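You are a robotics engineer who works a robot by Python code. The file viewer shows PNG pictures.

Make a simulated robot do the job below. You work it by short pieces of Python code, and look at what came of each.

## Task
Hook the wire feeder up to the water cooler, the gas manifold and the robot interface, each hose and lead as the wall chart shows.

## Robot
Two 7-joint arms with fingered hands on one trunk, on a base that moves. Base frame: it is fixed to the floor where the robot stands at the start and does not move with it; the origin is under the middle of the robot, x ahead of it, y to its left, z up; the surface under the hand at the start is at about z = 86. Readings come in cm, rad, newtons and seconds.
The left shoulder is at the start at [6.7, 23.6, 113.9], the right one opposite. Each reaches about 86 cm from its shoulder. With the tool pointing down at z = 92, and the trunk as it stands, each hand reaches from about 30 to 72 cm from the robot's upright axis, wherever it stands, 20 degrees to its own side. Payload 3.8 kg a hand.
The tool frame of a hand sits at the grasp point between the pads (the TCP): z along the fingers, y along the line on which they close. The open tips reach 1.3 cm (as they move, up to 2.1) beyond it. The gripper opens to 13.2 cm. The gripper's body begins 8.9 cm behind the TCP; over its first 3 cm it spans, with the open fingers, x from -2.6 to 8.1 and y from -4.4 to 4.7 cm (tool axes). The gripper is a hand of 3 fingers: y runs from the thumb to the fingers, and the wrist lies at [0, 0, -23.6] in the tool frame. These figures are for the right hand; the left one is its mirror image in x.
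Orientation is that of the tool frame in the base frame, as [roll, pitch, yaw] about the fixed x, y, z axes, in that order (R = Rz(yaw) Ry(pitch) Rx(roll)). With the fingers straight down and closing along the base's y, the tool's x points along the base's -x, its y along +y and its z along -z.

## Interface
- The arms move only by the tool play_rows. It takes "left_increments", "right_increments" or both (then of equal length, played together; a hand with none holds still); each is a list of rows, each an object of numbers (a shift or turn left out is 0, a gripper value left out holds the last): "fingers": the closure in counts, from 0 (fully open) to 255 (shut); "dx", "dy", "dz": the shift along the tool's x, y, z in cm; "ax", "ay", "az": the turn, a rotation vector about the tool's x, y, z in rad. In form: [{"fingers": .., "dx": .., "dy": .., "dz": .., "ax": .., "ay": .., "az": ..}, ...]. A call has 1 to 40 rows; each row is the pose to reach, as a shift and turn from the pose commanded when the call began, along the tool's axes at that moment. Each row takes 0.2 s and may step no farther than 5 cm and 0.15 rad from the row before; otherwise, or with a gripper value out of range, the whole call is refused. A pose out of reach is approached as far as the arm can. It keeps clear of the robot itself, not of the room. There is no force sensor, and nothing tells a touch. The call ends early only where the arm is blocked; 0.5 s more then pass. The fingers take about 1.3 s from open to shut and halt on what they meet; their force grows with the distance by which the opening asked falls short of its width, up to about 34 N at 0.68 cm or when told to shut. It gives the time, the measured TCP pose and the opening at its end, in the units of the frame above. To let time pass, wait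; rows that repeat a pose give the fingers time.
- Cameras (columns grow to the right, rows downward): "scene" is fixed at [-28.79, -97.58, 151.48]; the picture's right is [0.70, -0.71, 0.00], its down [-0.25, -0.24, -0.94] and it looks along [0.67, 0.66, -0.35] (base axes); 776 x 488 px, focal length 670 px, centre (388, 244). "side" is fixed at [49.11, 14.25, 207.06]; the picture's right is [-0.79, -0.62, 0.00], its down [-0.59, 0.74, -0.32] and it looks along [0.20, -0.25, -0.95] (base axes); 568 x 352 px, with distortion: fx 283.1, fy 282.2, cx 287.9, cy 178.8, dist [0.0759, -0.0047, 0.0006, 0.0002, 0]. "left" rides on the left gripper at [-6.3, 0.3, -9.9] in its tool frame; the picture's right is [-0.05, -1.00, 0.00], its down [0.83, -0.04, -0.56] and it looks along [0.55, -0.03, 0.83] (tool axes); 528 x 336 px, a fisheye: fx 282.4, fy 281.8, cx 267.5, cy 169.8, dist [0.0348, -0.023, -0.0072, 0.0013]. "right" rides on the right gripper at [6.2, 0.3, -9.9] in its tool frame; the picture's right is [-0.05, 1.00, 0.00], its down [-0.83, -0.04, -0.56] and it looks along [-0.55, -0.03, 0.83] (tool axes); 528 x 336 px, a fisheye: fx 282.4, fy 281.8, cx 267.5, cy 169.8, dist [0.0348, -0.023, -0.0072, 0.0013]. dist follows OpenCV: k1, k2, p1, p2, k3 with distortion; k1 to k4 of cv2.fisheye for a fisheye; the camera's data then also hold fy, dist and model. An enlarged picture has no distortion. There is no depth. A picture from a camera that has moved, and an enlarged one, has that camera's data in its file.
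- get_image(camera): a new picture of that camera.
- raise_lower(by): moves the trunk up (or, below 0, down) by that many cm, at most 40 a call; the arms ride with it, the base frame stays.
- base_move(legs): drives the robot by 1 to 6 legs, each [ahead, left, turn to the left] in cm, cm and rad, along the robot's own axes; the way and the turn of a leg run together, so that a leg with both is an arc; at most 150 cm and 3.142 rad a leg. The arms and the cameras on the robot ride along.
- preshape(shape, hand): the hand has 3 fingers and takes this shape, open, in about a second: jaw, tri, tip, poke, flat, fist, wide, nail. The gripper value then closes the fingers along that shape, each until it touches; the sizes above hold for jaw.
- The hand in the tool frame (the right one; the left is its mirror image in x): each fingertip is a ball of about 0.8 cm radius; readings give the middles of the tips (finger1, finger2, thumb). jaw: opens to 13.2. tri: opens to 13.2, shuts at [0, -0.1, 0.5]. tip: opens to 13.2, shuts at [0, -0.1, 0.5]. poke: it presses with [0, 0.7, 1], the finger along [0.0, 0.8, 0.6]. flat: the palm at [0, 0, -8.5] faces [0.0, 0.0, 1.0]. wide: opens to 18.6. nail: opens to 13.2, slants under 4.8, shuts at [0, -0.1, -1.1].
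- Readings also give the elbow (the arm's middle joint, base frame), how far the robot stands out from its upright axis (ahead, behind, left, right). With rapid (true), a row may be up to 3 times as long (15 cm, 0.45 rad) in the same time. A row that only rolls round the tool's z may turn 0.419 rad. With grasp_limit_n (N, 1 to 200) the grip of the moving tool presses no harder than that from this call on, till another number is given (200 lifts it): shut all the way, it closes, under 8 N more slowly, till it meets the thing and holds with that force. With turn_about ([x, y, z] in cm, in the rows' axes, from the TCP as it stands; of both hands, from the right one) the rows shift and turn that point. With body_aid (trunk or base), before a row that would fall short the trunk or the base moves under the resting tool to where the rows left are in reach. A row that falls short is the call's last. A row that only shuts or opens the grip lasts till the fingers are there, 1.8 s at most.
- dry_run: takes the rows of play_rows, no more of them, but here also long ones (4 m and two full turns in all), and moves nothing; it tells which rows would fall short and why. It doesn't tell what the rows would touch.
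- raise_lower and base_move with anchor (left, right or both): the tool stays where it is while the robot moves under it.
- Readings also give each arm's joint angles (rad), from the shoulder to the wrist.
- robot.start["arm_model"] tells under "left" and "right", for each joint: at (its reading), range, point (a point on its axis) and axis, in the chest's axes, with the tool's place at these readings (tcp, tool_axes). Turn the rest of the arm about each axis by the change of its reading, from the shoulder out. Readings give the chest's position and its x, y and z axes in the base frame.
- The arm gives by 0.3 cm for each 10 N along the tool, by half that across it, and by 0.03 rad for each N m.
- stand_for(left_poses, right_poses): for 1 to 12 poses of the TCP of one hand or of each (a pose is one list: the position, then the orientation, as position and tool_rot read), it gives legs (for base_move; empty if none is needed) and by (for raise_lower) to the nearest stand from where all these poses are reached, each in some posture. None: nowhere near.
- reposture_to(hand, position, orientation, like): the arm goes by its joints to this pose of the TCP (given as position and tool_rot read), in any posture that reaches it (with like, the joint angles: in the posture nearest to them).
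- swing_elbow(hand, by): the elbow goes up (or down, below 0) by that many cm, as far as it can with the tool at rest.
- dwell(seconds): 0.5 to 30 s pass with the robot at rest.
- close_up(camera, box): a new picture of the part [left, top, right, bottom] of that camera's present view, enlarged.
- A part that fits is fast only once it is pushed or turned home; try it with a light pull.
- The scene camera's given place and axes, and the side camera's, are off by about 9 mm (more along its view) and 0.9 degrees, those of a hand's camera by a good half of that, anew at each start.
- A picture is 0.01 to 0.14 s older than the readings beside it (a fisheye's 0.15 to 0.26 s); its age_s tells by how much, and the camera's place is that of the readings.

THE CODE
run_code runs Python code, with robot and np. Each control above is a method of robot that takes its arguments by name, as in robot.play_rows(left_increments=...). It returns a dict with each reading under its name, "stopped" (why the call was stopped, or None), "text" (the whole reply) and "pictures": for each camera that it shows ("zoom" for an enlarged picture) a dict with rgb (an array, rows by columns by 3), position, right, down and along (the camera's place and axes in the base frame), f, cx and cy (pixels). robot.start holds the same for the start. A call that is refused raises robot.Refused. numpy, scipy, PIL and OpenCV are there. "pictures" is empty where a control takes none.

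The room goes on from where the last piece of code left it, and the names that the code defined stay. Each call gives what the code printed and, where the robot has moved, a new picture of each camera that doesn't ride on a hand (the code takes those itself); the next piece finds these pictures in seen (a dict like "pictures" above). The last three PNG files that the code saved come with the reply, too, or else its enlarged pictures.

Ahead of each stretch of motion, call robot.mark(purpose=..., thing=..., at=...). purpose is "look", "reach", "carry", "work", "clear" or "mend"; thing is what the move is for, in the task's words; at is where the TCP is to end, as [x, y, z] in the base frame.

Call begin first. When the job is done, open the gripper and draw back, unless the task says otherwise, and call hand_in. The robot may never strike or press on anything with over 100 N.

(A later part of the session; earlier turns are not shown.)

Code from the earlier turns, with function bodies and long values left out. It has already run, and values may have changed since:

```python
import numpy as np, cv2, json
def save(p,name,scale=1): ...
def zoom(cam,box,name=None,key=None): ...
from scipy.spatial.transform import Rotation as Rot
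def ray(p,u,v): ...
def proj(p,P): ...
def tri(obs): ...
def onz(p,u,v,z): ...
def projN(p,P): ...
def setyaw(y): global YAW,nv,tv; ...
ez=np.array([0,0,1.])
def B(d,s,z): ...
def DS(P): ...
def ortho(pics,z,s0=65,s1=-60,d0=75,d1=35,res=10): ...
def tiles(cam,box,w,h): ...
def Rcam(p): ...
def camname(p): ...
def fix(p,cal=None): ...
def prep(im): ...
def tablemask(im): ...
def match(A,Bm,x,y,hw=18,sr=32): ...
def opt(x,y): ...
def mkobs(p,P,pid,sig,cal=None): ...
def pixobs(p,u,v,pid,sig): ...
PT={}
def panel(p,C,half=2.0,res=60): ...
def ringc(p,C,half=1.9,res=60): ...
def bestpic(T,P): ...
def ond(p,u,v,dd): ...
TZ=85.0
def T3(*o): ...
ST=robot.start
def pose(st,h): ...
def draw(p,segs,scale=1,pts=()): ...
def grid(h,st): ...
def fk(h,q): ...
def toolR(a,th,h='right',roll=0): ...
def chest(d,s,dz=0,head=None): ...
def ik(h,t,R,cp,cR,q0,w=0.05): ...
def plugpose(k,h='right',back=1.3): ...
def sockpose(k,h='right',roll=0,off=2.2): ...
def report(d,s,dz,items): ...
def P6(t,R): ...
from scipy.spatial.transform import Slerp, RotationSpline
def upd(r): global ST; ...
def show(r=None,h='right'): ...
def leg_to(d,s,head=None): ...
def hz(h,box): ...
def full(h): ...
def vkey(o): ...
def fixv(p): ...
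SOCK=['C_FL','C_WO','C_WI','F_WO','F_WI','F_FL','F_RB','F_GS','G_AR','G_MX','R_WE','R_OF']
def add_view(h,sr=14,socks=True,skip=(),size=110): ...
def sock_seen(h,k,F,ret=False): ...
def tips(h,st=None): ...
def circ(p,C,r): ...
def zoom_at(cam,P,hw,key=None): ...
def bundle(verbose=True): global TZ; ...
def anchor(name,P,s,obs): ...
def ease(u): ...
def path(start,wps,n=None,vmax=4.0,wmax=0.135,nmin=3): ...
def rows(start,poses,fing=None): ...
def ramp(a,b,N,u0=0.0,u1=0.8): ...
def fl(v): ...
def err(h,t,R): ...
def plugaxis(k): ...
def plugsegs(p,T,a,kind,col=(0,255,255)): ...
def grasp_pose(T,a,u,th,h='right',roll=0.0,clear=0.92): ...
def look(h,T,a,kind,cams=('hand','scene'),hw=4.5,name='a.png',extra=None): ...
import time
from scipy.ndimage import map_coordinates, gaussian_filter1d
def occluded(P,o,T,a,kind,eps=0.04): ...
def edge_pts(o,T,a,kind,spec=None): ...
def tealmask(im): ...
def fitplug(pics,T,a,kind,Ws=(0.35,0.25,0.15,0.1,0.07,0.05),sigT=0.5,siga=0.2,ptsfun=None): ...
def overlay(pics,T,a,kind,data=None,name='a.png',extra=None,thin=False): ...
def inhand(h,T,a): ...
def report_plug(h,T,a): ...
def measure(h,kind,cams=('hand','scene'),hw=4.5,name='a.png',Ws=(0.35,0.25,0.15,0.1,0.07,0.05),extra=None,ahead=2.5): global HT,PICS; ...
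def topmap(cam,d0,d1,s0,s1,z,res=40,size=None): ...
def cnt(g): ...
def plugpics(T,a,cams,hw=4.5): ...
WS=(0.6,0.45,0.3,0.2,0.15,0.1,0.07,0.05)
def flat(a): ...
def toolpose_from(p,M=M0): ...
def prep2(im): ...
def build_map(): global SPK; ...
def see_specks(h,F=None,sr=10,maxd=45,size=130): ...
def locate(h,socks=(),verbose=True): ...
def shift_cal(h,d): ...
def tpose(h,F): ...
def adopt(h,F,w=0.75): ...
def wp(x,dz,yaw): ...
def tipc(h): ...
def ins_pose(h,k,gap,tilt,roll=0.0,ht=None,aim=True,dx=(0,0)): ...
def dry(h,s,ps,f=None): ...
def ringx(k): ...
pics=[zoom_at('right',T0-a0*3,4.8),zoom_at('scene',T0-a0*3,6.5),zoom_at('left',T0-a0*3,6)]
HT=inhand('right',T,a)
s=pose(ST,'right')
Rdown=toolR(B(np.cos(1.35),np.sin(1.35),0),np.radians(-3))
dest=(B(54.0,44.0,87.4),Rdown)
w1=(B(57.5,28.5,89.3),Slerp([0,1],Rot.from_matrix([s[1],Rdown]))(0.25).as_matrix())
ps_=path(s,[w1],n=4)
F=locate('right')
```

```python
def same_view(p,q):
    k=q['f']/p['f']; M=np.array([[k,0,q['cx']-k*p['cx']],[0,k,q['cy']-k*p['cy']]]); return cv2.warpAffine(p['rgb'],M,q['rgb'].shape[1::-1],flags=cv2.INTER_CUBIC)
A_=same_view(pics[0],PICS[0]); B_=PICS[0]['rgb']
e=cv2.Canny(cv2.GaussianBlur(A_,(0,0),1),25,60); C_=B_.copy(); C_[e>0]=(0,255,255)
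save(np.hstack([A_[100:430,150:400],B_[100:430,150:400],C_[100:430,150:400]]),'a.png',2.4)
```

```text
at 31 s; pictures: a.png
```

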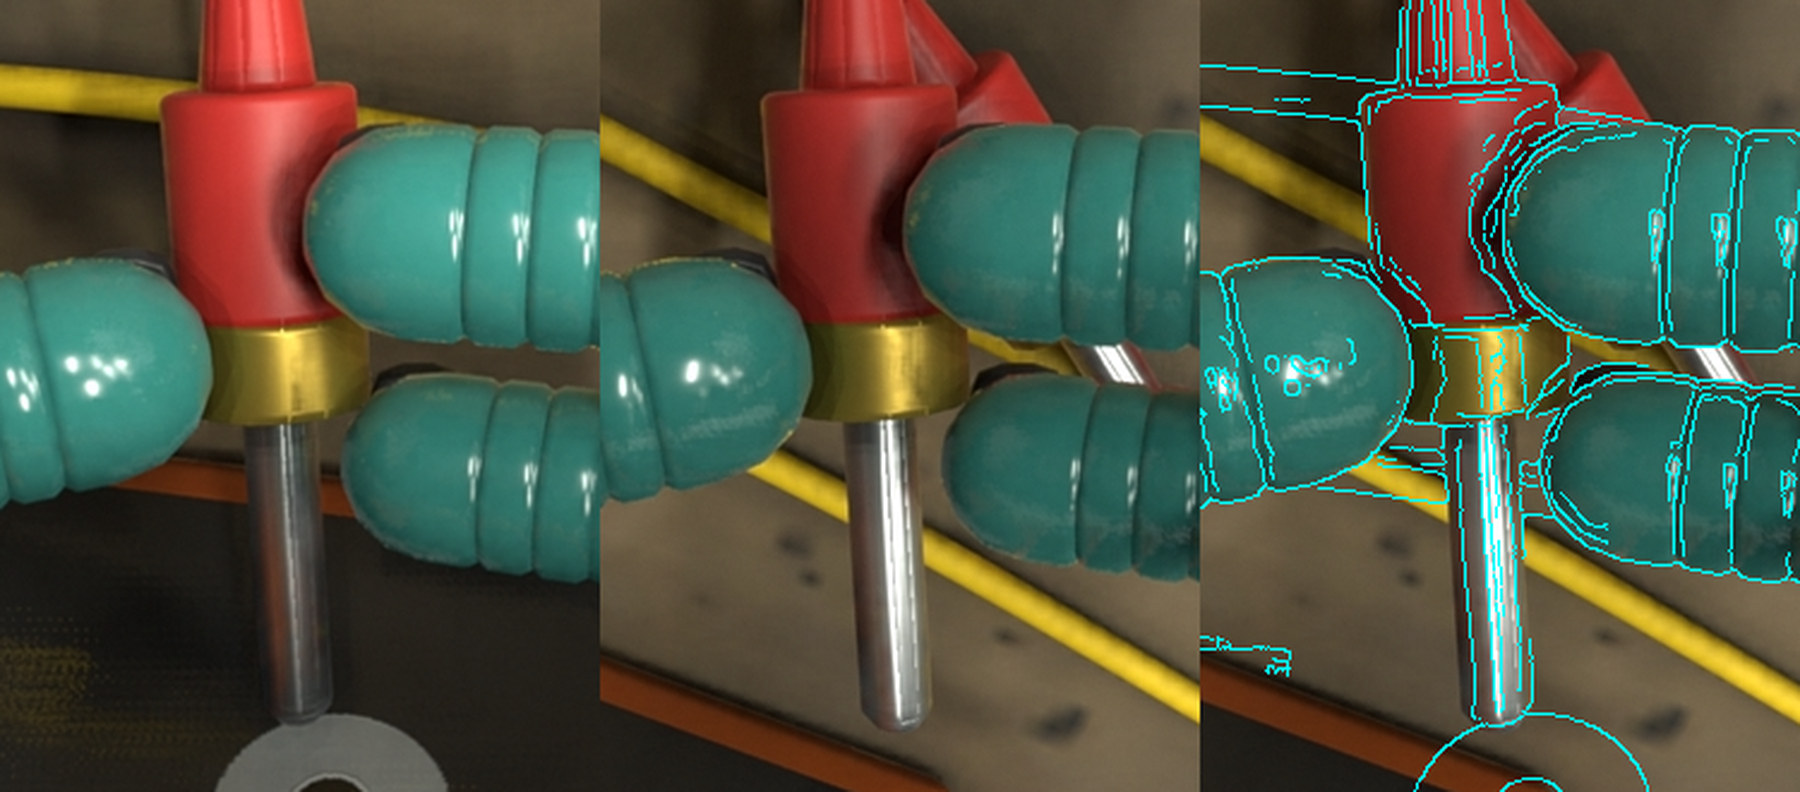

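```python
HT=(np.array([-3.55,0.0,-1.51]),np.array([-np.cos(np.radians(21)),0.02,-np.sin(np.radians(21))]))
s=pose(ST,'right'); ad=B(np.cos(1.36),np.sin(1.36),0); Rd=toolR(ad,np.radians(-13))
Cl=HT[0]-HT[1]*5.46; dest=(B(54.6,42.5,TZ+0.86)-Rd@Cl,Rd); print(DS(dest[0]))
mid=(B(54.6,37.5,89.0),Slerp([0,1],Rot.from_matrix([s[1],Rd]))(0.6).as_matrix())
ps_=path(s,[mid,dest],vmax=2.6,wmax=0.125); N=len(ps_)
up=(dest[0]+ez*3.2-ad*0.5,toolR(ad,np.radians(-6)))
ps2=path(dest,[up],n=3)
f=[None]*N+[cnt(2.4)]+[cnt(2.4)]*3
dry('right',s,ps_+[dest]+ps2)
robot.mark(purpose='mend',thing='red hose',at=fl(dest[0]))
r=upd(robot.play_rows(right_increments=rows(s,ps_+[dest]+ps2,f))); show(); print(err('right',*up))
```

```text
[54.82970933 44.09542513 86.92287331]
every row is in reach
t=35.4 right stopped: None DS [54.69 43.47 90.07] gap 2.35 q [ 2.22  0.09 -1.74  0.98 -1.1   1.39  1.46] elbow [ 43.  20. 121.] tips [[1.27, 1.97, -1.15], [-1.19, 1.96, -0.98], [0.0, -2.21, -1.22]]
([-0.03, -0.13, -0.05], [-0.0007, -0.0066, 0.0034])
at 35 s; pictures: scene, side
```

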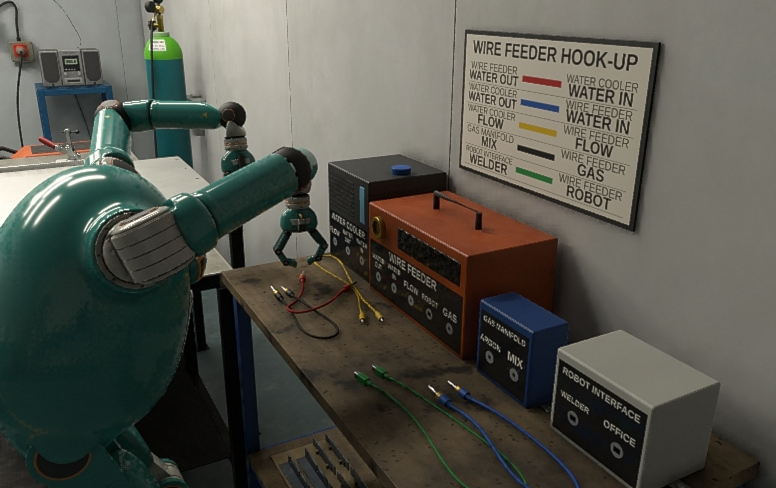

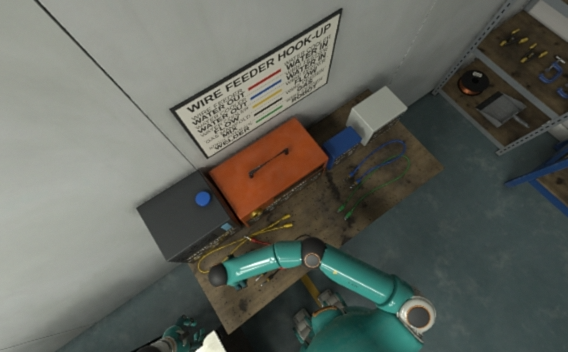

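```python
F=locate('right'); adopt('right',F)
save(np.vstack([topmap('scene',68,42,54,12,TZ+0.3,res=26),topmap('right',68,42,54,12,TZ+0.3,res=26)]),'a.png')
```

```text
located right specks 39 socks 0 inliers 39 med 0.62 corr [0.0742, -0.1065, 0.1927, -0.0013, -0.0019, -0.0026]
picture - reading [-0.12 -0.01 -0.2 ] [ 0.0003 -0.0046  0.0008]
at 35 s; pictures: a.png
```

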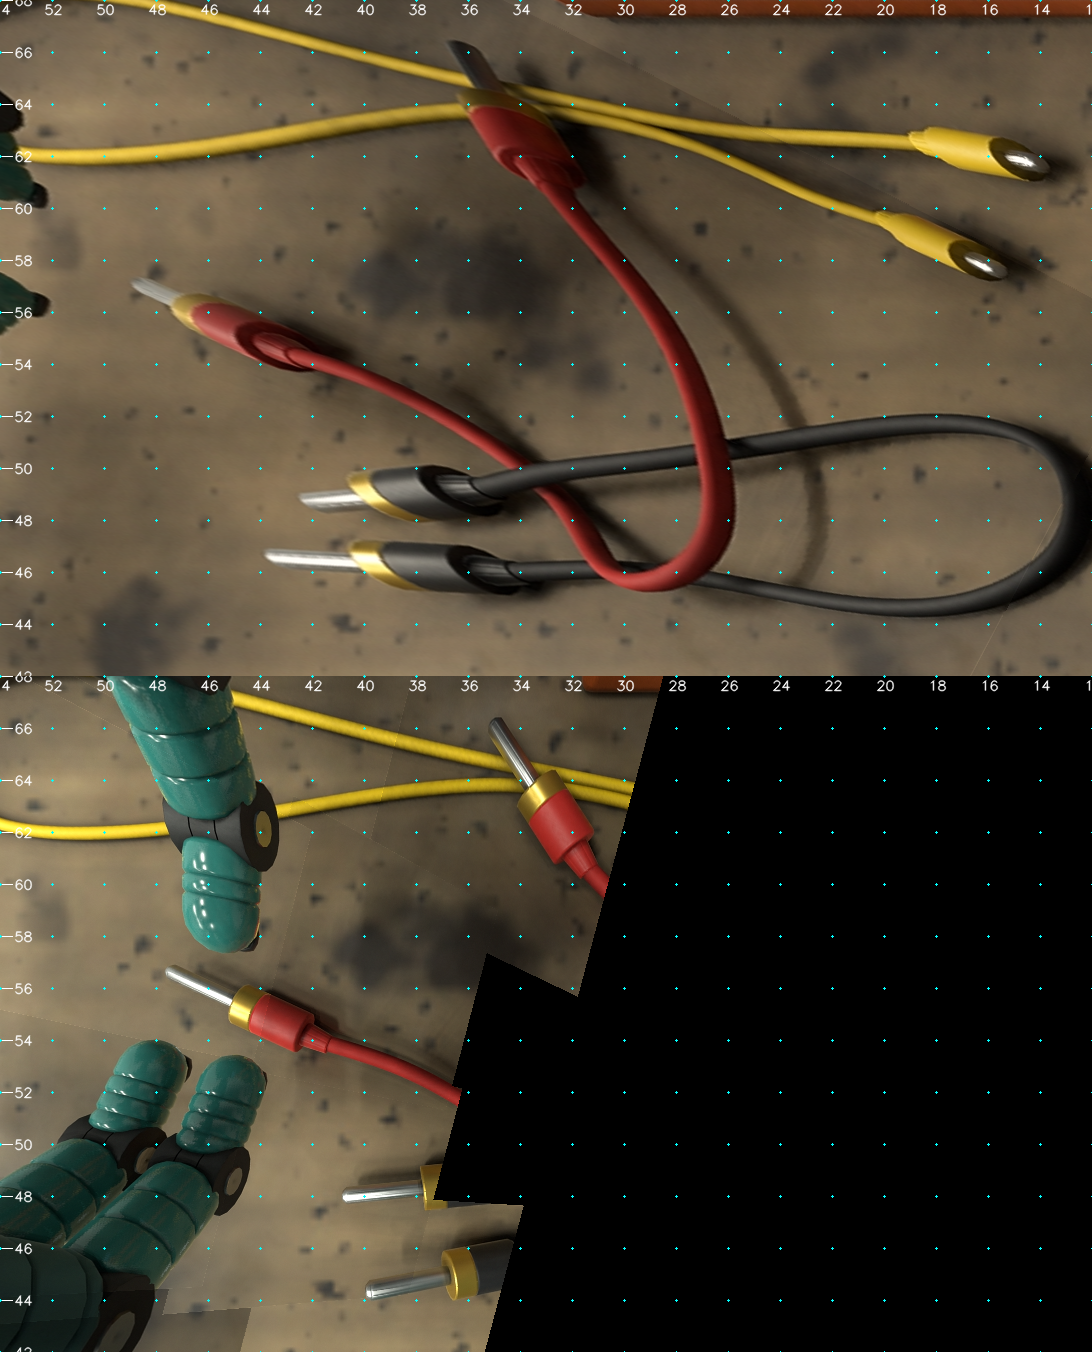

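```python
def dirv(az,p=0): az,p=np.radians([az,p]); return B(np.cos(az)*np.cos(p),np.sin(az)*np.cos(p),np.sin(p))
T_,a_=B(65.7,35.3,86.85),dirv(32,1)
pics=plugpics(T_,a_,('right','scene','side')); Tr2,ar2,_=fitplug(pics,T_,a_,'hose',WS); report_plug('right',Tr2,ar2); overlay(pics[:2],Tr2,ar2,'hose',name='a.png')
T_,a_=B(56.7,47.3,86.78),dirv(65,0)
pics=plugpics(T_,a_,('right','scene')); Tr1,ar1,_=fitplug(pics,T_,a_,'hose',WS); report_plug('right',Tr1,ar1); overlay(pics,Tr1,ar1,'hose',name='b.png',extra=tipc('right'))
```

```text
tip [65.69 35.09 86.82] az 32.4 pitch 0.6 | in hand [  5.55 -12.56   3.78] tilt -6.5 yaw -45.7
   finger u 7.03 lateral 9.49 above 5.48   finger u 5.33 lateral 10.70 above 5.18   finger u 3.16 lateral 8.09 above 5.25
tip [56.54 47.16 86.79] az 65.2 pitch 0.8 | in hand [-4.31 -1.12  2.7 ] tilt -6.7 yaw -12.9
   finger u 5.65 lateral 1.83 above 4.50   finger u 3.29 lateral 2.34 above 4.06   finger u 3.48 lateral -1.87 above 4.32
at 35 s; pictures: a.png, b.png
```

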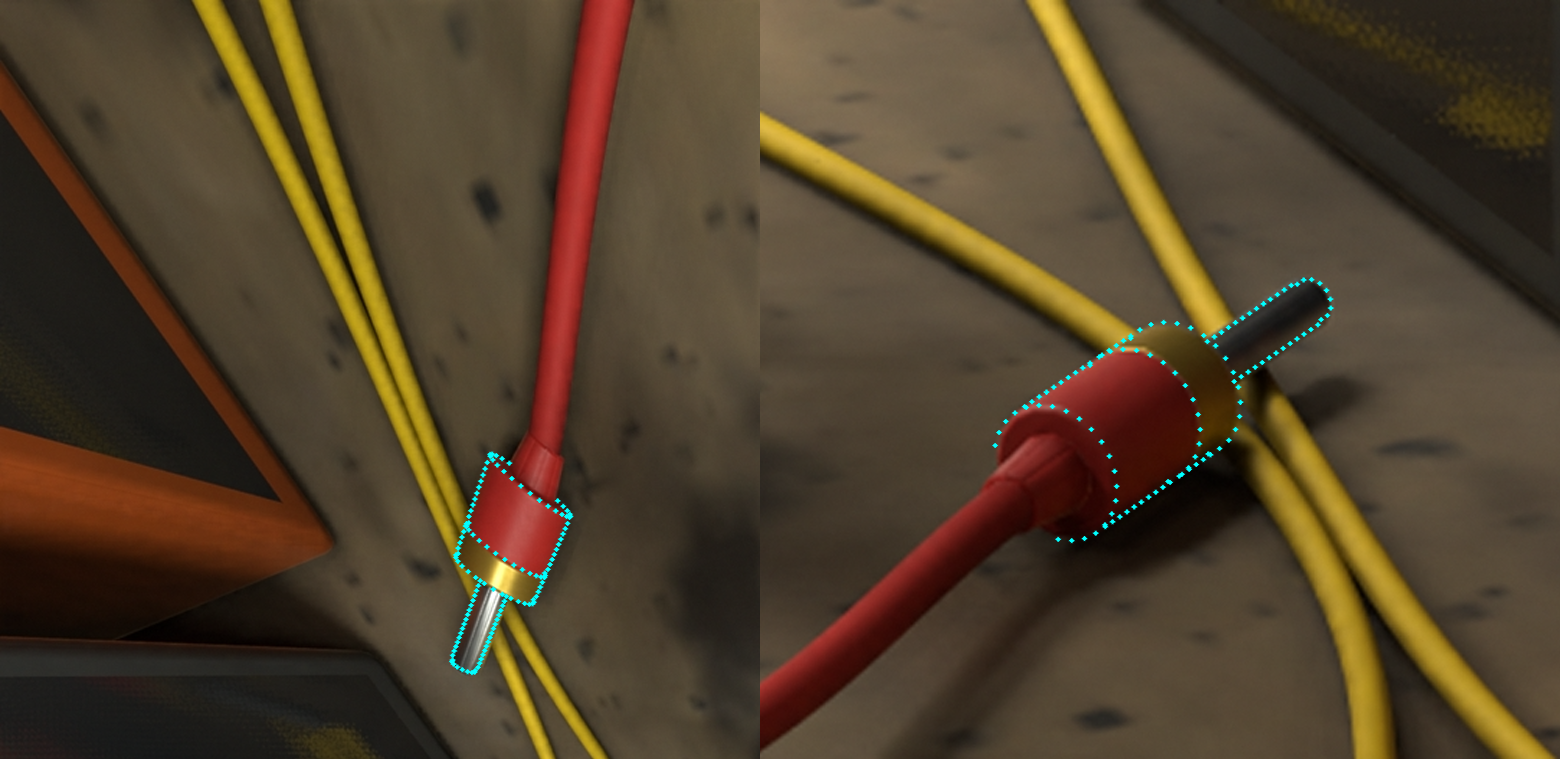

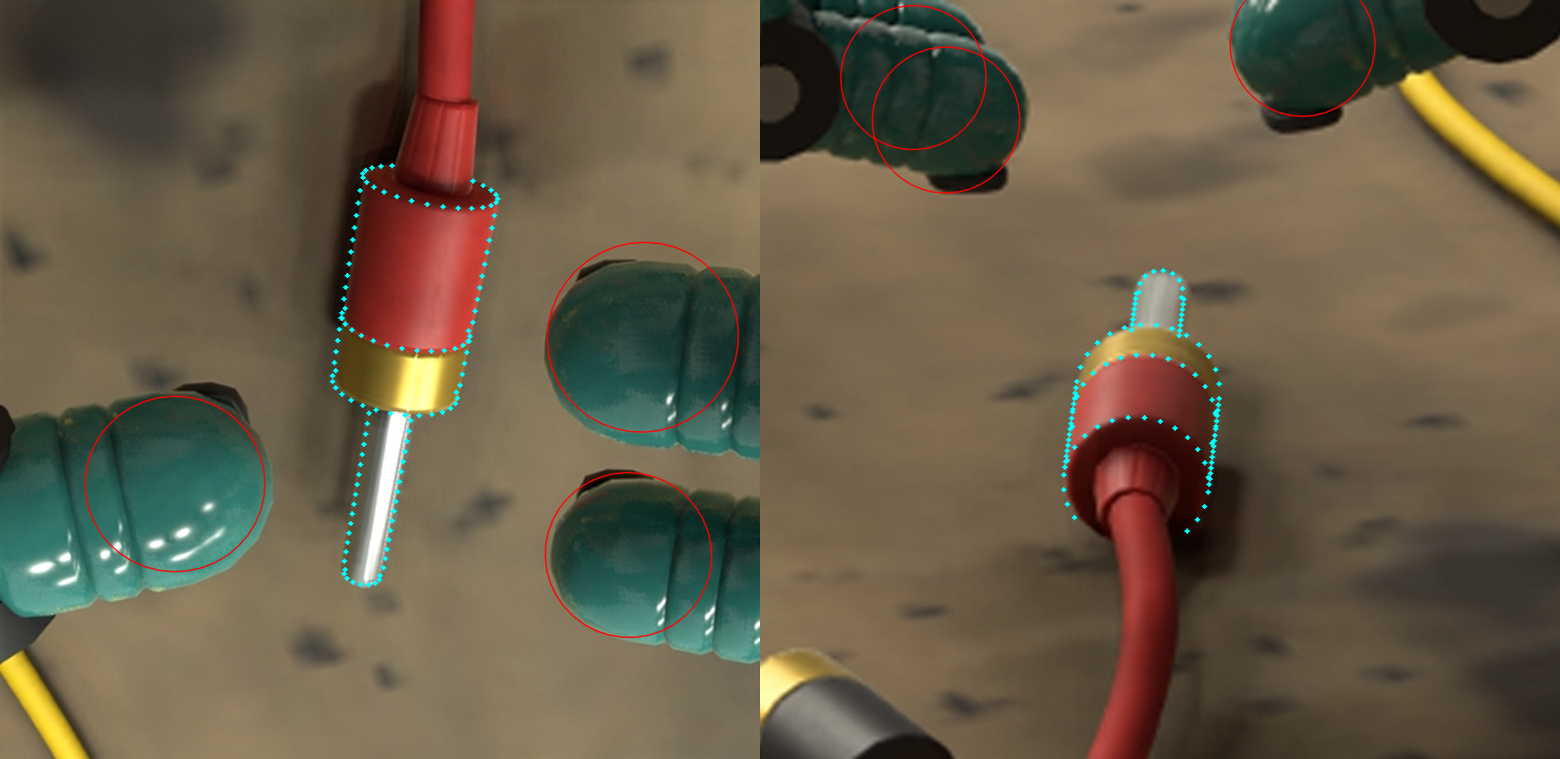

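```python
shift_cal('right',(0,-0.075,0.11))
ST['right_position']=list(np.array(ST['right_position'])+ez*0.1)
def nail_pose(T,a,h='right',tilt=21,u=4.87,off=0.89,roll=0):
    "thumb tip u behind the plug's tip and off above its axis"
    R=toolR(a,np.radians(tilt),h,roll); l=np.cross(ez,a); l/=np.linalg.norm(l); up=Rot.from_rotvec(a*roll).apply(np.cross(a,l))
    return T-a*u+up*off-R@np.array([0,-0.08,-1.13]),R
tg,Rg=nail_pose(Tr2,ar2,u=4.83); print(DS(tg),[(tg+Rg@np.array(v))[2]-TZ for v in([1.21,1.3,-1.1],[-1.2,1.1,-1.1],[0,-1.4,-1.13])])
s=pose(ST,'right'); pre=(tg+ez*2.0-ar2*0.3,Rg)
mid=((s[0]+pre[0])/2+ez*1.0-nv*1.0,Slerp([0,1],Rot.from_matrix([s[1],Rg]))(0.55).as_matrix())
ps_=path(s,[mid,pre],vmax=3); dry('right',s,ps_+[(tg,Rg)])
robot.mark(purpose='reach',thing='red hose',at=fl(tg))
r=upd(robot.play_rows(right_increments=rows(s,ps_))); show(); print(err('right',*pre))
```

```text
[61.91169417 32.78769172 86.60258921] [np.float64(1.2030353737874293), np.float64(2.091923520082645), np.float64(1.6772084805528635)]
every row is in reach
t=37.6 right stopped: None DS [61.84 32.98 88.81] gap 2.35 q [ 2.3   0.57 -2.02  1.67 -1.51  0.7   2.58] elbow [ 45.   5. 127.] tips [[1.27, 1.97, -1.15], [-1.19, 1.96, -0.98], [0.0, -2.21, -1.22]]
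([0.18, 0.35, 0.21], [0.0006, 0.0001, -0.0049])
at 38 s; pictures: scene, side
```

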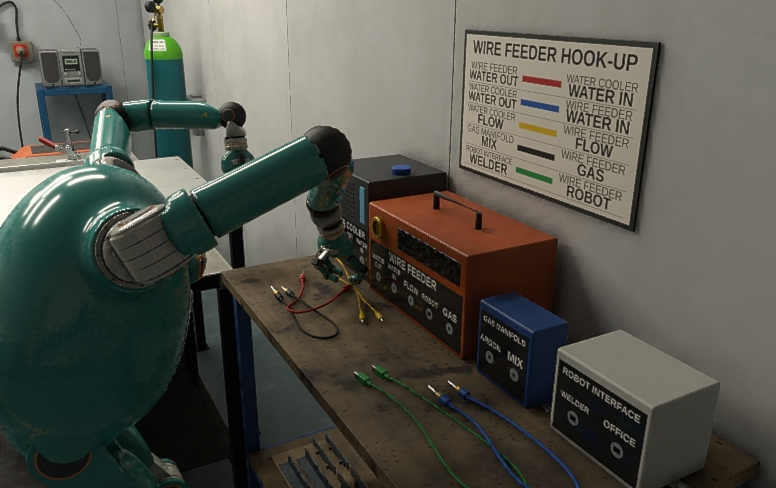

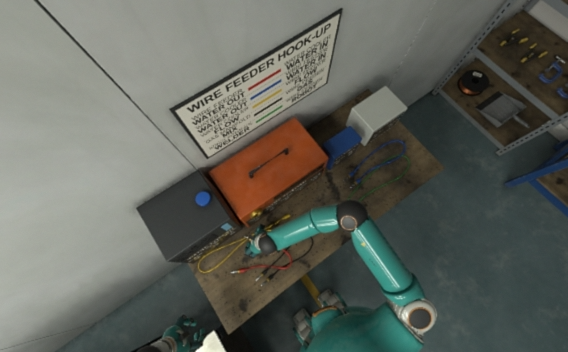

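```python
F=locate('right',socks=SOCK[1:5]); adopt('right',F); HT=inhand('right',Tr2,ar2)
T,a=measure('right','hose',hw=4.8,Ws=WS[2:],ahead=3.5,extra=tipc('right'))
```

```text
located right specks 10 socks 1 inliers 11 med 0.68 corr [0.0394, 0.0818, 0.0428, 0.0053, 0.0059, -0.0009]
picture - reading [-0.28 -0.01 -0.07] [0.0002 0.0042 0.0078]
edges [122, 107]
tip [65.74 35.19 86.75] az 32.4 pitch 0.6 | in hand [-3.6  -0.31  3.59] tilt 21.0 yaw 0.3
   finger u 6.23 lateral 2.31 above 2.50   finger u 3.88 lateral 2.29 above 3.18   finger u 5.09 lateral -1.88 above 2.98
at 38 s; pictures: a.png
```

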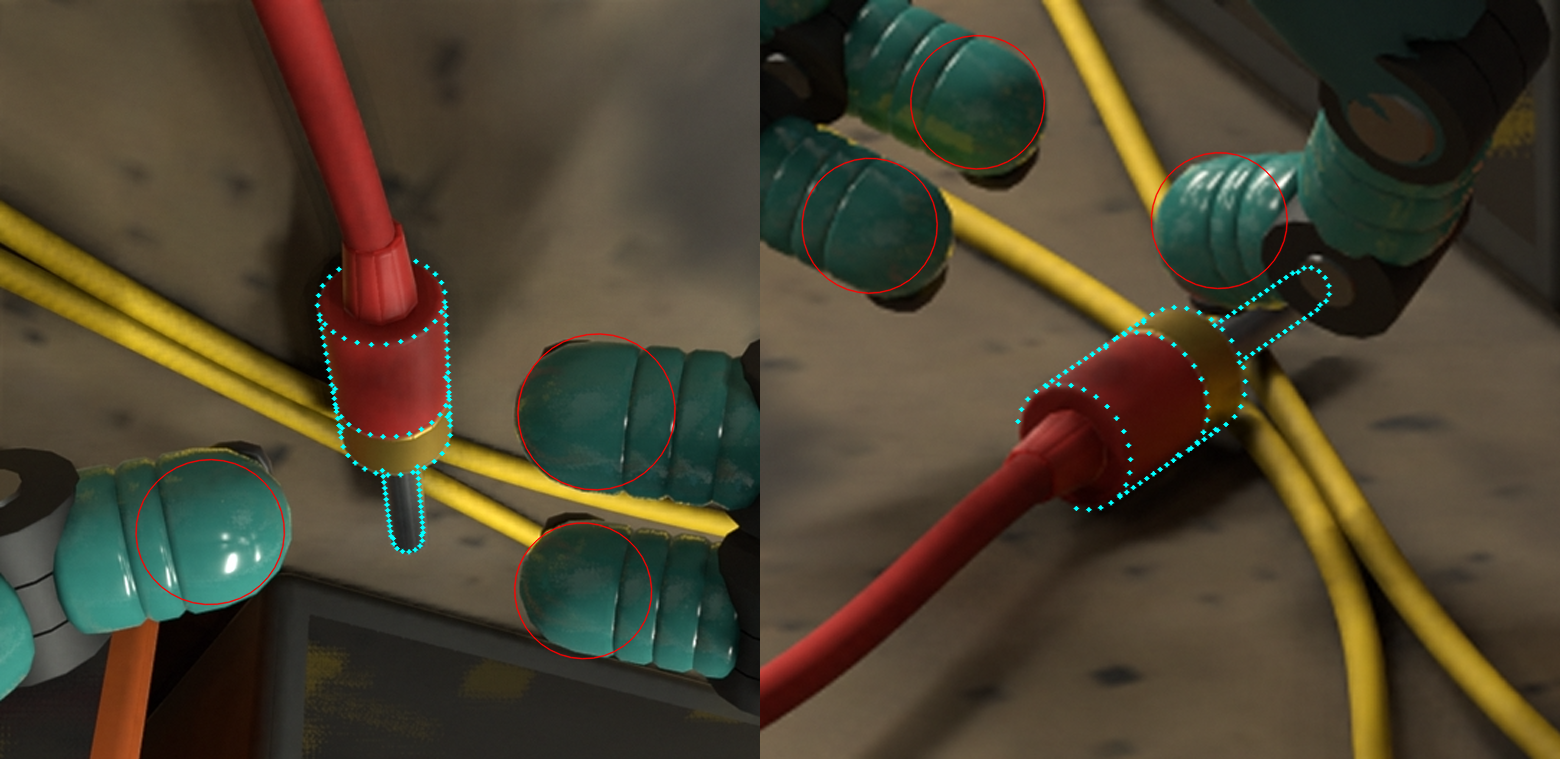

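```python
Tg=(T+Tr2)/2; tg,Rg=nail_pose(T,a,u=4.85,off=0.87)
s=pose(ST,'right'); ps_=path(s,[(tg,Rg)],n=4)
robot.mark(purpose='reach',thing='red hose',at=fl(tg))
r=upd(robot.play_rows(right_increments=rows(s,ps_+[ps_[-1]]*2,[None]*5+[255]),grasp_limit_n=5)); show(); print(err('right',tg,Rg))
HT=inhand('right',T,a)
```

```text
t=40.1 right stopped: None DS [61.99 32.53 86.61] gap 0.86 q [ 2.26  0.55 -2.04  1.65 -1.55  0.68  2.59] elbow [ 46.   5. 126.] tips [[1.19, 1.08, -1.11], [-1.23, 1.1, -1.07], [-0.07, -1.52, -1.21]]
([0.04, -0.35, 0.09], [-0.0008, 0.0002, 0.005])
at 40 s; pictures: scene, side
```

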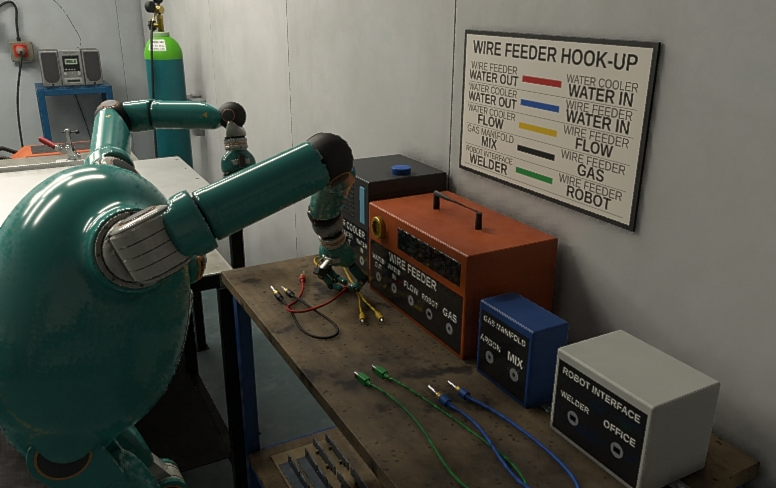

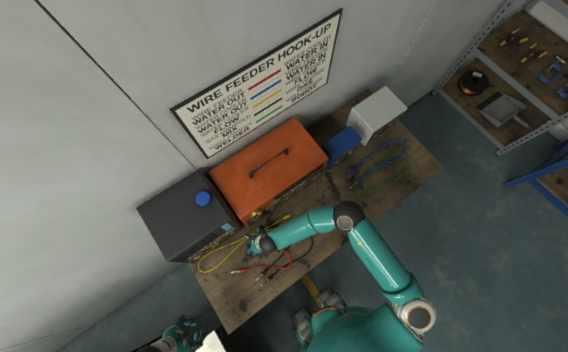

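```python
F=locate('right',socks=SOCK[1:5]); adopt('right',F)
T,a=measure('right','hose',hw=4.3,Ws=WS[1:],ahead=3.5)
```

```text
located right specks 9 socks 1 inliers 10 med 1.28 corr [-0.1931, 0.1361, 0.0143, -0.0001, 0.0033, -0.001]
picture - reading [-0.07  0.23 -0.06] [-0.001  -0.      0.0033]
edges [57, 47]
tip [65.8  35.25 86.4 ] az 36.4 pitch -4.6 | in hand [-4.24  0.07  1.85] tilt 26.2 yaw 3.7
   finger u 6.10 lateral 1.41 above 0.28   finger u 3.91 lateral 1.29 above 1.20   finger u 5.18 lateral -1.25 above 0.78
at 40 s; pictures: a.png
```

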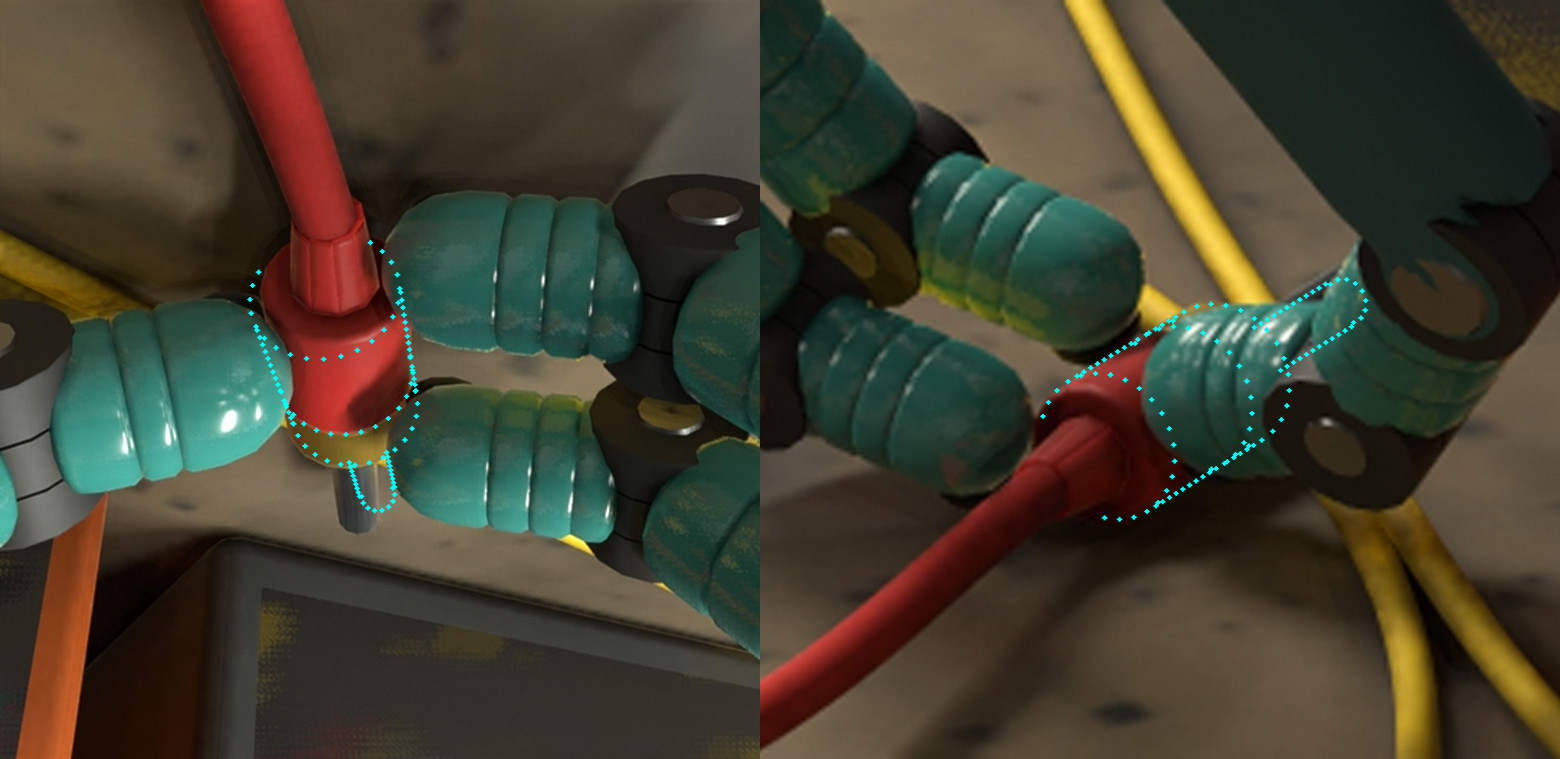

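```python
def prep_lab(p):
    if '_lab' not in p:
        im=(255*(p['rgb']/255.)**0.7).astype(np.uint8); p['_lab']=cv2.GaussianBlur(cv2.cvtColor(im,cv2.COLOR_RGB2LAB).astype(np.float32),(0,0),1.0); p['_teal']=cv2.dilate(tealmask(p['rgb']),np.ones((7,7)))
    return p['_lab'],p['_teal']
def score(pics,T,a,kind):
    tot=0
    for p in pics:
        lab,tm=prep_lab(p); pf=fixv(p); o=pf['position']; P,tan,spec=edge_pts(o,T,a,kind); uv=projN(pf,P); tt=projN(pf,P+0.01*tan)-uv; tt/=np.linalg.norm(tt,axis=1)[:,None]+1e-9; nn=tt[:,::-1]*[1,-1]; H,W=tm.shape
        ok=~occluded(P,o,T,a,kind)&(uv[:,0]>3)&(uv[:,0]<W-4)&(uv[:,1]>3)&(uv[:,1]<H-4); ok[ok]&=tm[uv[ok,1].astype(int),uv[ok,0].astype(int)]==0
        f=lambda q:np.stack([map_coordinates(lab[...,c],[q[:,1],q[:,0]],order=1,mode='nearest') for c in range(3)],-1)
        d=f(uv+2*nn)-f(uv-2*nn); d[:,0]*=0.5; tot+=(np.tanh(np.linalg.norm(d,axis=1)/8)*np.where(spec[:,0]==1,1.5,1))[ok].sum()
    return tot
def fitmulti(pics,T,a,kind,n=14,sT=0.2,sa=0.05,seed=0):
    rg=np.random.default_rng(seed); c=[]
    for i in range(400):
        a_=a+rg.normal(0,sa,3)*(i>0); a_/=np.linalg.norm(a_); T_=T-a*4+a_*4+rg.normal(0,sT,3)*(i>0); c.append((score(pics,T_,a_,kind),T_,a_))
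    c=[c[0]]+sorted(c[1:],key=lambda x:-x[0])[:n]; out=[]
    for _,T_,a_ in c:
        T1,a1,_=fitplug(pics,T_,a_,kind,(0.18,0.12,0.08,0.06,0.05)); out.append((score(pics,T1,a1,kind),T1,a1))
    out.sort(key=lambda x:-x[0]); print('scores',[round(o[0]) for o in out[:6]],'spread',[round(float(np.linalg.norm(o[1]-out[0][1])),2) for o in out[:6]]); return out[0][1],out[0][2]
def measure(h,kind,cams=('hand','scene'),hw=4.5,name='a.png',extra=None,ahead=3.0,sT=0.2,sa=0.05,n=10,reuse=False):
    global HT,PICS
    t,R=pose(ST,h); T,a=t+R@HT[0],R@HT[1]
    if not reuse: PICS=[zoom_at(h if c=='hand' else c,T-a*ahead,hw*(1.5 if c in('scene','side') else 1)) for c in cams]
    T,a=fitmulti(PICS,T,a,kind,n,sT,sa); report_plug(h,T,a); overlay(PICS,T,a,kind,name=name,extra=extra)
    HT=inhand(h,T,a); return T,a
HT=inhand('right',Tg,ar2); t0=time.time()
T,a=measure('right','hose',reuse=True); print(time.time()-t0)
```

```text
scores [158, 158, 157, 157, 156, 155] spread [0.0, 0.01, 0.02, 0.01, 0.02, 0.02]
tip [65.97 34.99 86.77] az 31.8 pitch 0.5 | in hand [-4.37 -0.25  1.51] tilt 21.1 yaw -0.9
   finger u 6.16 lateral 1.23 above 0.41   finger u 3.88 lateral 1.29 above 1.19   finger u 4.97 lateral -1.35 above 0.94
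9.557239770889282
at 40 s; pictures: a.png
```

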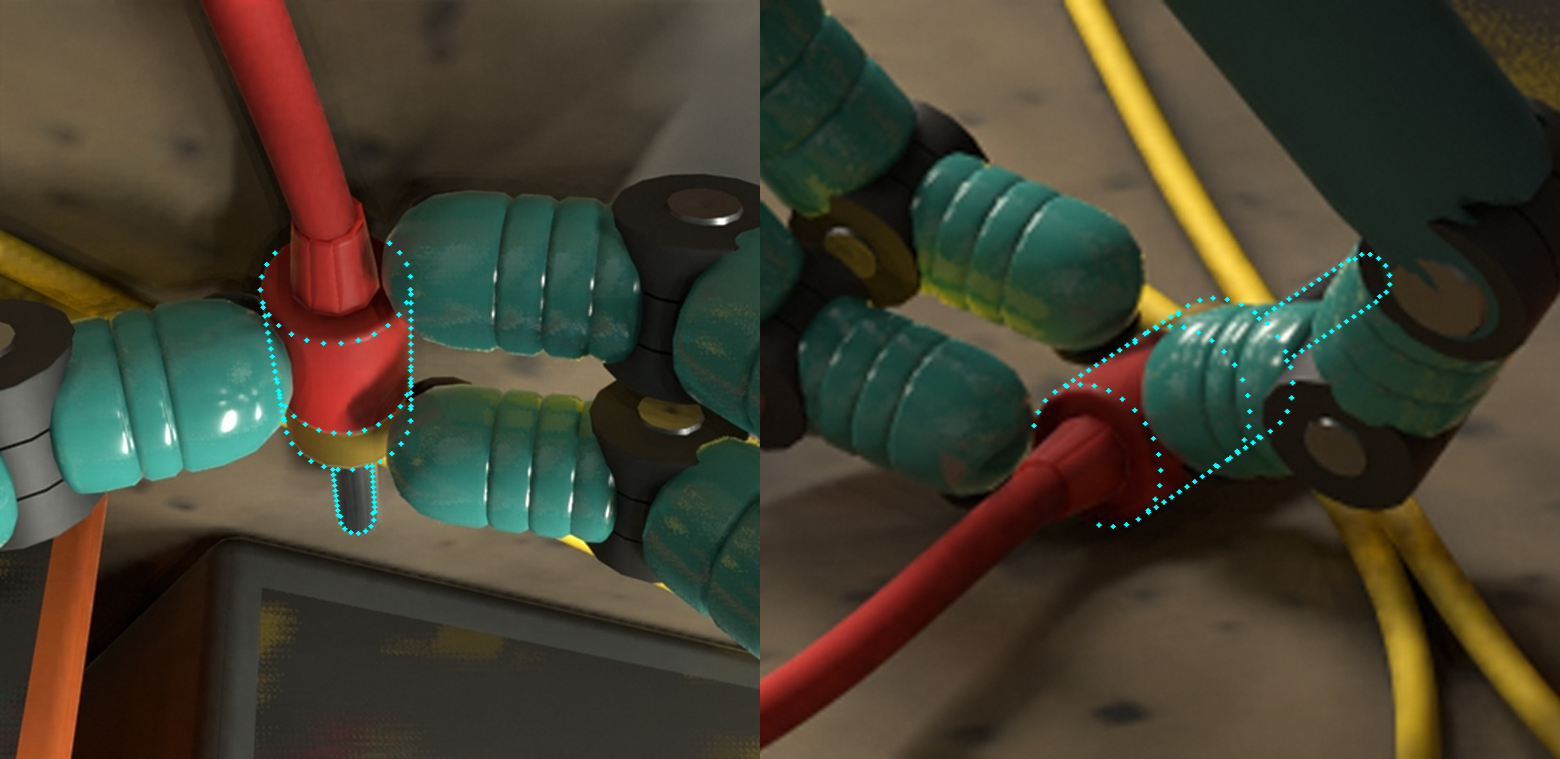

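```python
s=pose(ST,'right'); W_=[(s[0]+ez*z-a*x,s[1]) for z,x in((0.5,0),(1.3,0.1),(2.1,0.3))]
robot.mark(purpose='carry',thing='red hose',at=fl(PT['F_WO']-nv*5))
r=upd(robot.play_rows(right_increments=rows(s,W_))); show(); print(err('right',*W_[-1]))
```

```text
t=41.2 right stopped: None DS [61.71 32.44 88.69] gap 0.78 q [ 2.29  0.58 -2.01  1.67 -1.51  0.71  2.56] elbow [ 45.   5. 127.] tips [[1.24, 1.13, -0.95], [-1.18, 1.17, -1.09], [-0.07, -1.52, -1.21]]
([0.02, -0.1, 0.03], [0.0, 0.0, 0.0])
at 41 s; pictures: scene, side
```

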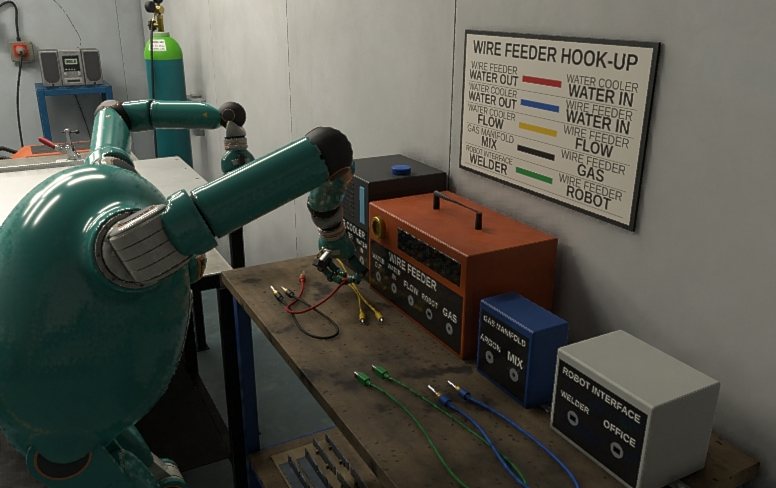

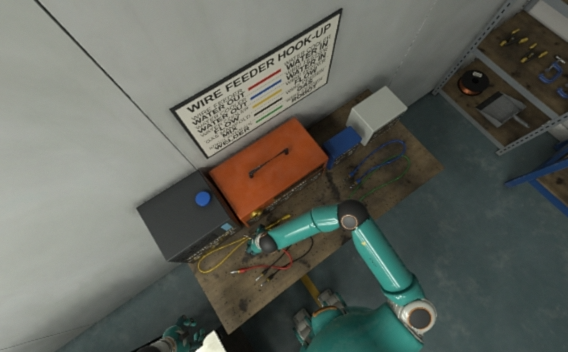

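```python
F=locate('right',socks=SOCK[1:5]); adopt('right',F)
T,a=measure('right','hose',hw=4.3,ahead=3.5)
```

```text
located right specks 15 socks 1 inliers 16 med 0.94 corr [-0.0373, 0.1186, -0.0202, 0.0001, -0.0013, 0.0009]
picture - reading [ 0.04  0.07 -0.05] [-0.0016 -0.0003  0.0015]
scores [143, 142, 141, 141, 141, 141] spread [0.0, 0.03, 0.02, 0.04, 0.03, 0.05]
tip [65.81 34.78 88.81] az 31.9 pitch 0.6 | in hand [-4.39 -0.27  1.56] tilt 21.0 yaw -0.8
   finger u 6.18 lateral 1.31 above 0.29   finger u 3.97 lateral 1.38 above 1.23   finger u 5.01 lateral -1.32 above 0.97
at 41 s; pictures: a.png
```

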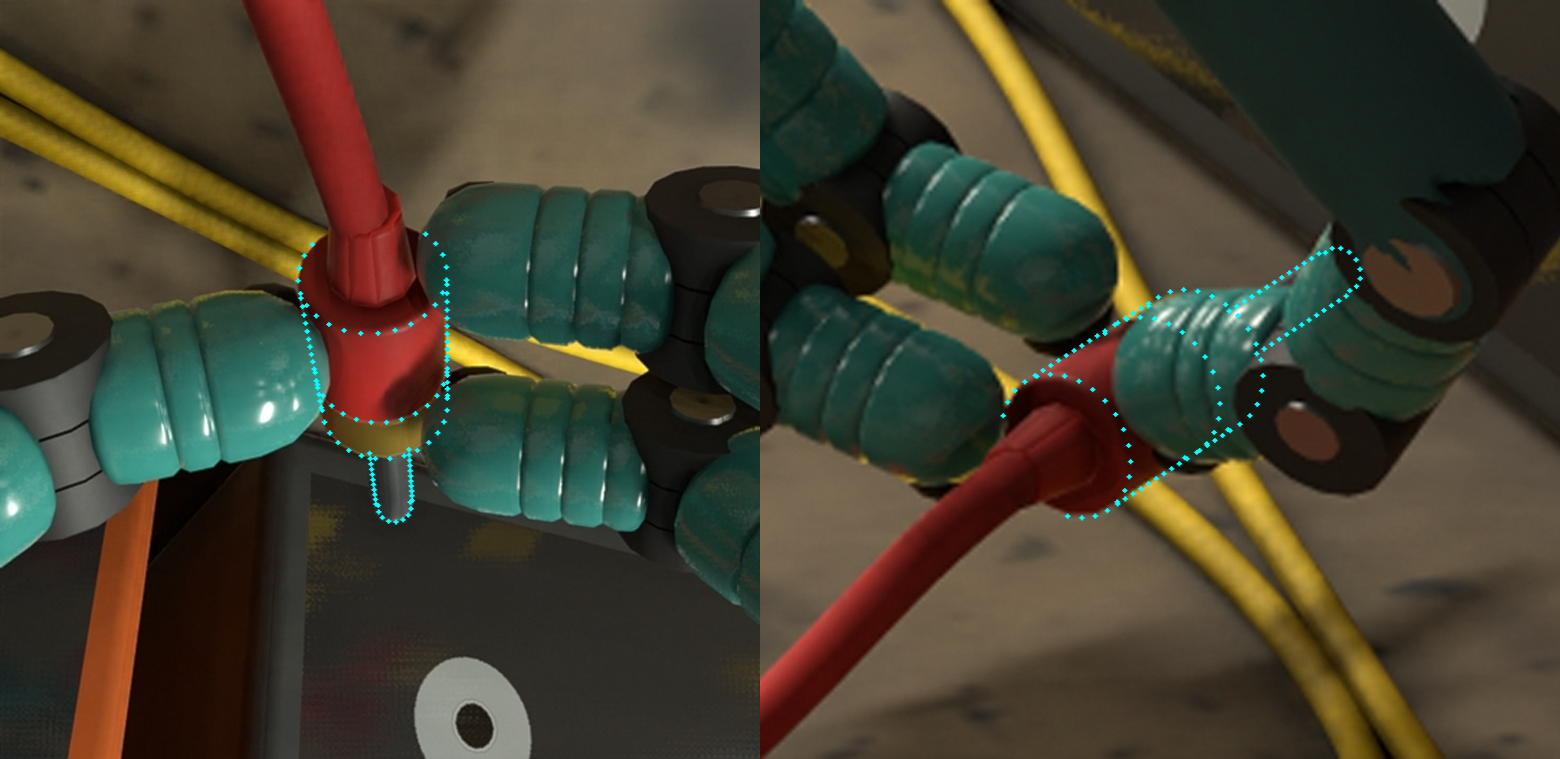

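```python
def htilt(): return float(np.arctan2(HT[1][2],abs(HT[1][0])))
s=pose(ST,'right'); pre=ins_pose('right','F_WO',0.8,htilt())
mid=(s[0]*0.4+pre[0]*0.6+ez*0.6-nv*0.5,Slerp([0,1],Rot.from_matrix([s[1],pre[1]]))(0.6).as_matrix())
ps_=path(s,[mid,pre],vmax=1.6,wmax=0.11); print(len(ps_),DS(pre[0]),DS(pre[1]@HT[1]))
d_=dry('right',s,ps_+[ins_pose('right','F_WO',-3,htilt())])
if 'every row is in reach' in d_['text']:
    robot.mark(purpose='carry',thing='red hose',at=fl(pre[0]))
    r=upd(robot.play_rows(right_increments=rows(s,ps_+[pre]))); show(); print(err('right',*pre))
```

```text
7 [61.86625041 26.90541485 90.84624187] [ 1.00000000e+00 -6.79394781e-17  2.66322384e-17]
every row is in reach
t=43.3 right stopped: None DS [61.94 26.66 90.85] gap 0.77 q [ 2.64  0.42 -2.42  1.74 -1.14  0.53  2.99] elbow [ 40.  11. 134.] tips [[1.24, 1.13, -0.95], [-1.18, 1.17, -1.09], [-0.07, -1.52, -1.21]]
([0.07, -0.24, 0.0], [0.0033, 0.0054, 0.0019])
at 43 s; pictures: scene, side
```

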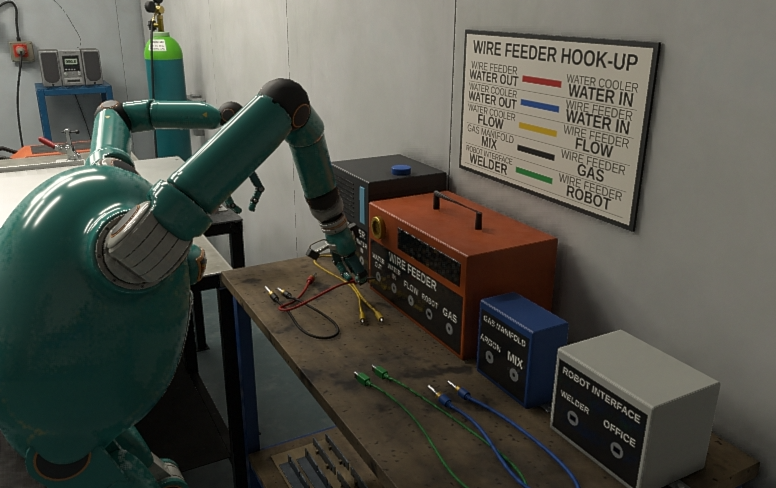

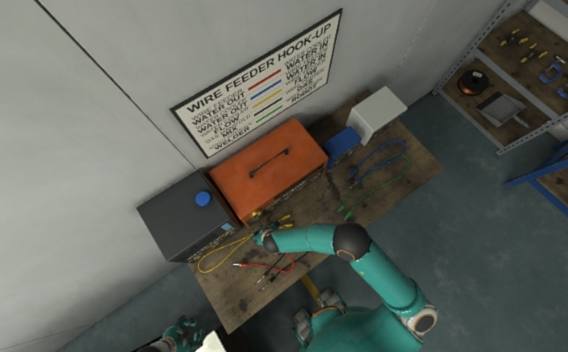

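```python
F=locate('right',socks=SOCK[2:6]); adopt('right',F)
T,a=measure('right','hose',hw=4.3,ahead=2.0,extra=ringx('F_WO')); print('tip - socket',DS(T-PT['F_WO']).round(2))
```

```text
located right specks 22 socks 0 inliers 21 med 0.46 corr [-0.0071, 0.2206, -0.0246, -0.0004, -0.0017, 0.001]
picture - reading [-0.03  0.24  0.03] [-0.0026  0.0004 -0.0019]
scores [151, 151, 150, 150, 149, 149] spread [0.0, 0.07, 0.02, 0.02, 0.17, 0.03]
tip [66.52 26.62 90.95] az -0.9 pitch -0.6 | in hand [-4.33 -0.3   1.55] tilt 21.4 yaw -1.8
   finger u 6.14 lateral 1.23 above 0.27   finger u 3.94 lateral 1.34 above 1.21   finger u 4.93 lateral -1.38 above 0.97
tip - socket [-0.81 -0.08 -0.01]
at 43 s; pictures: a.png
```

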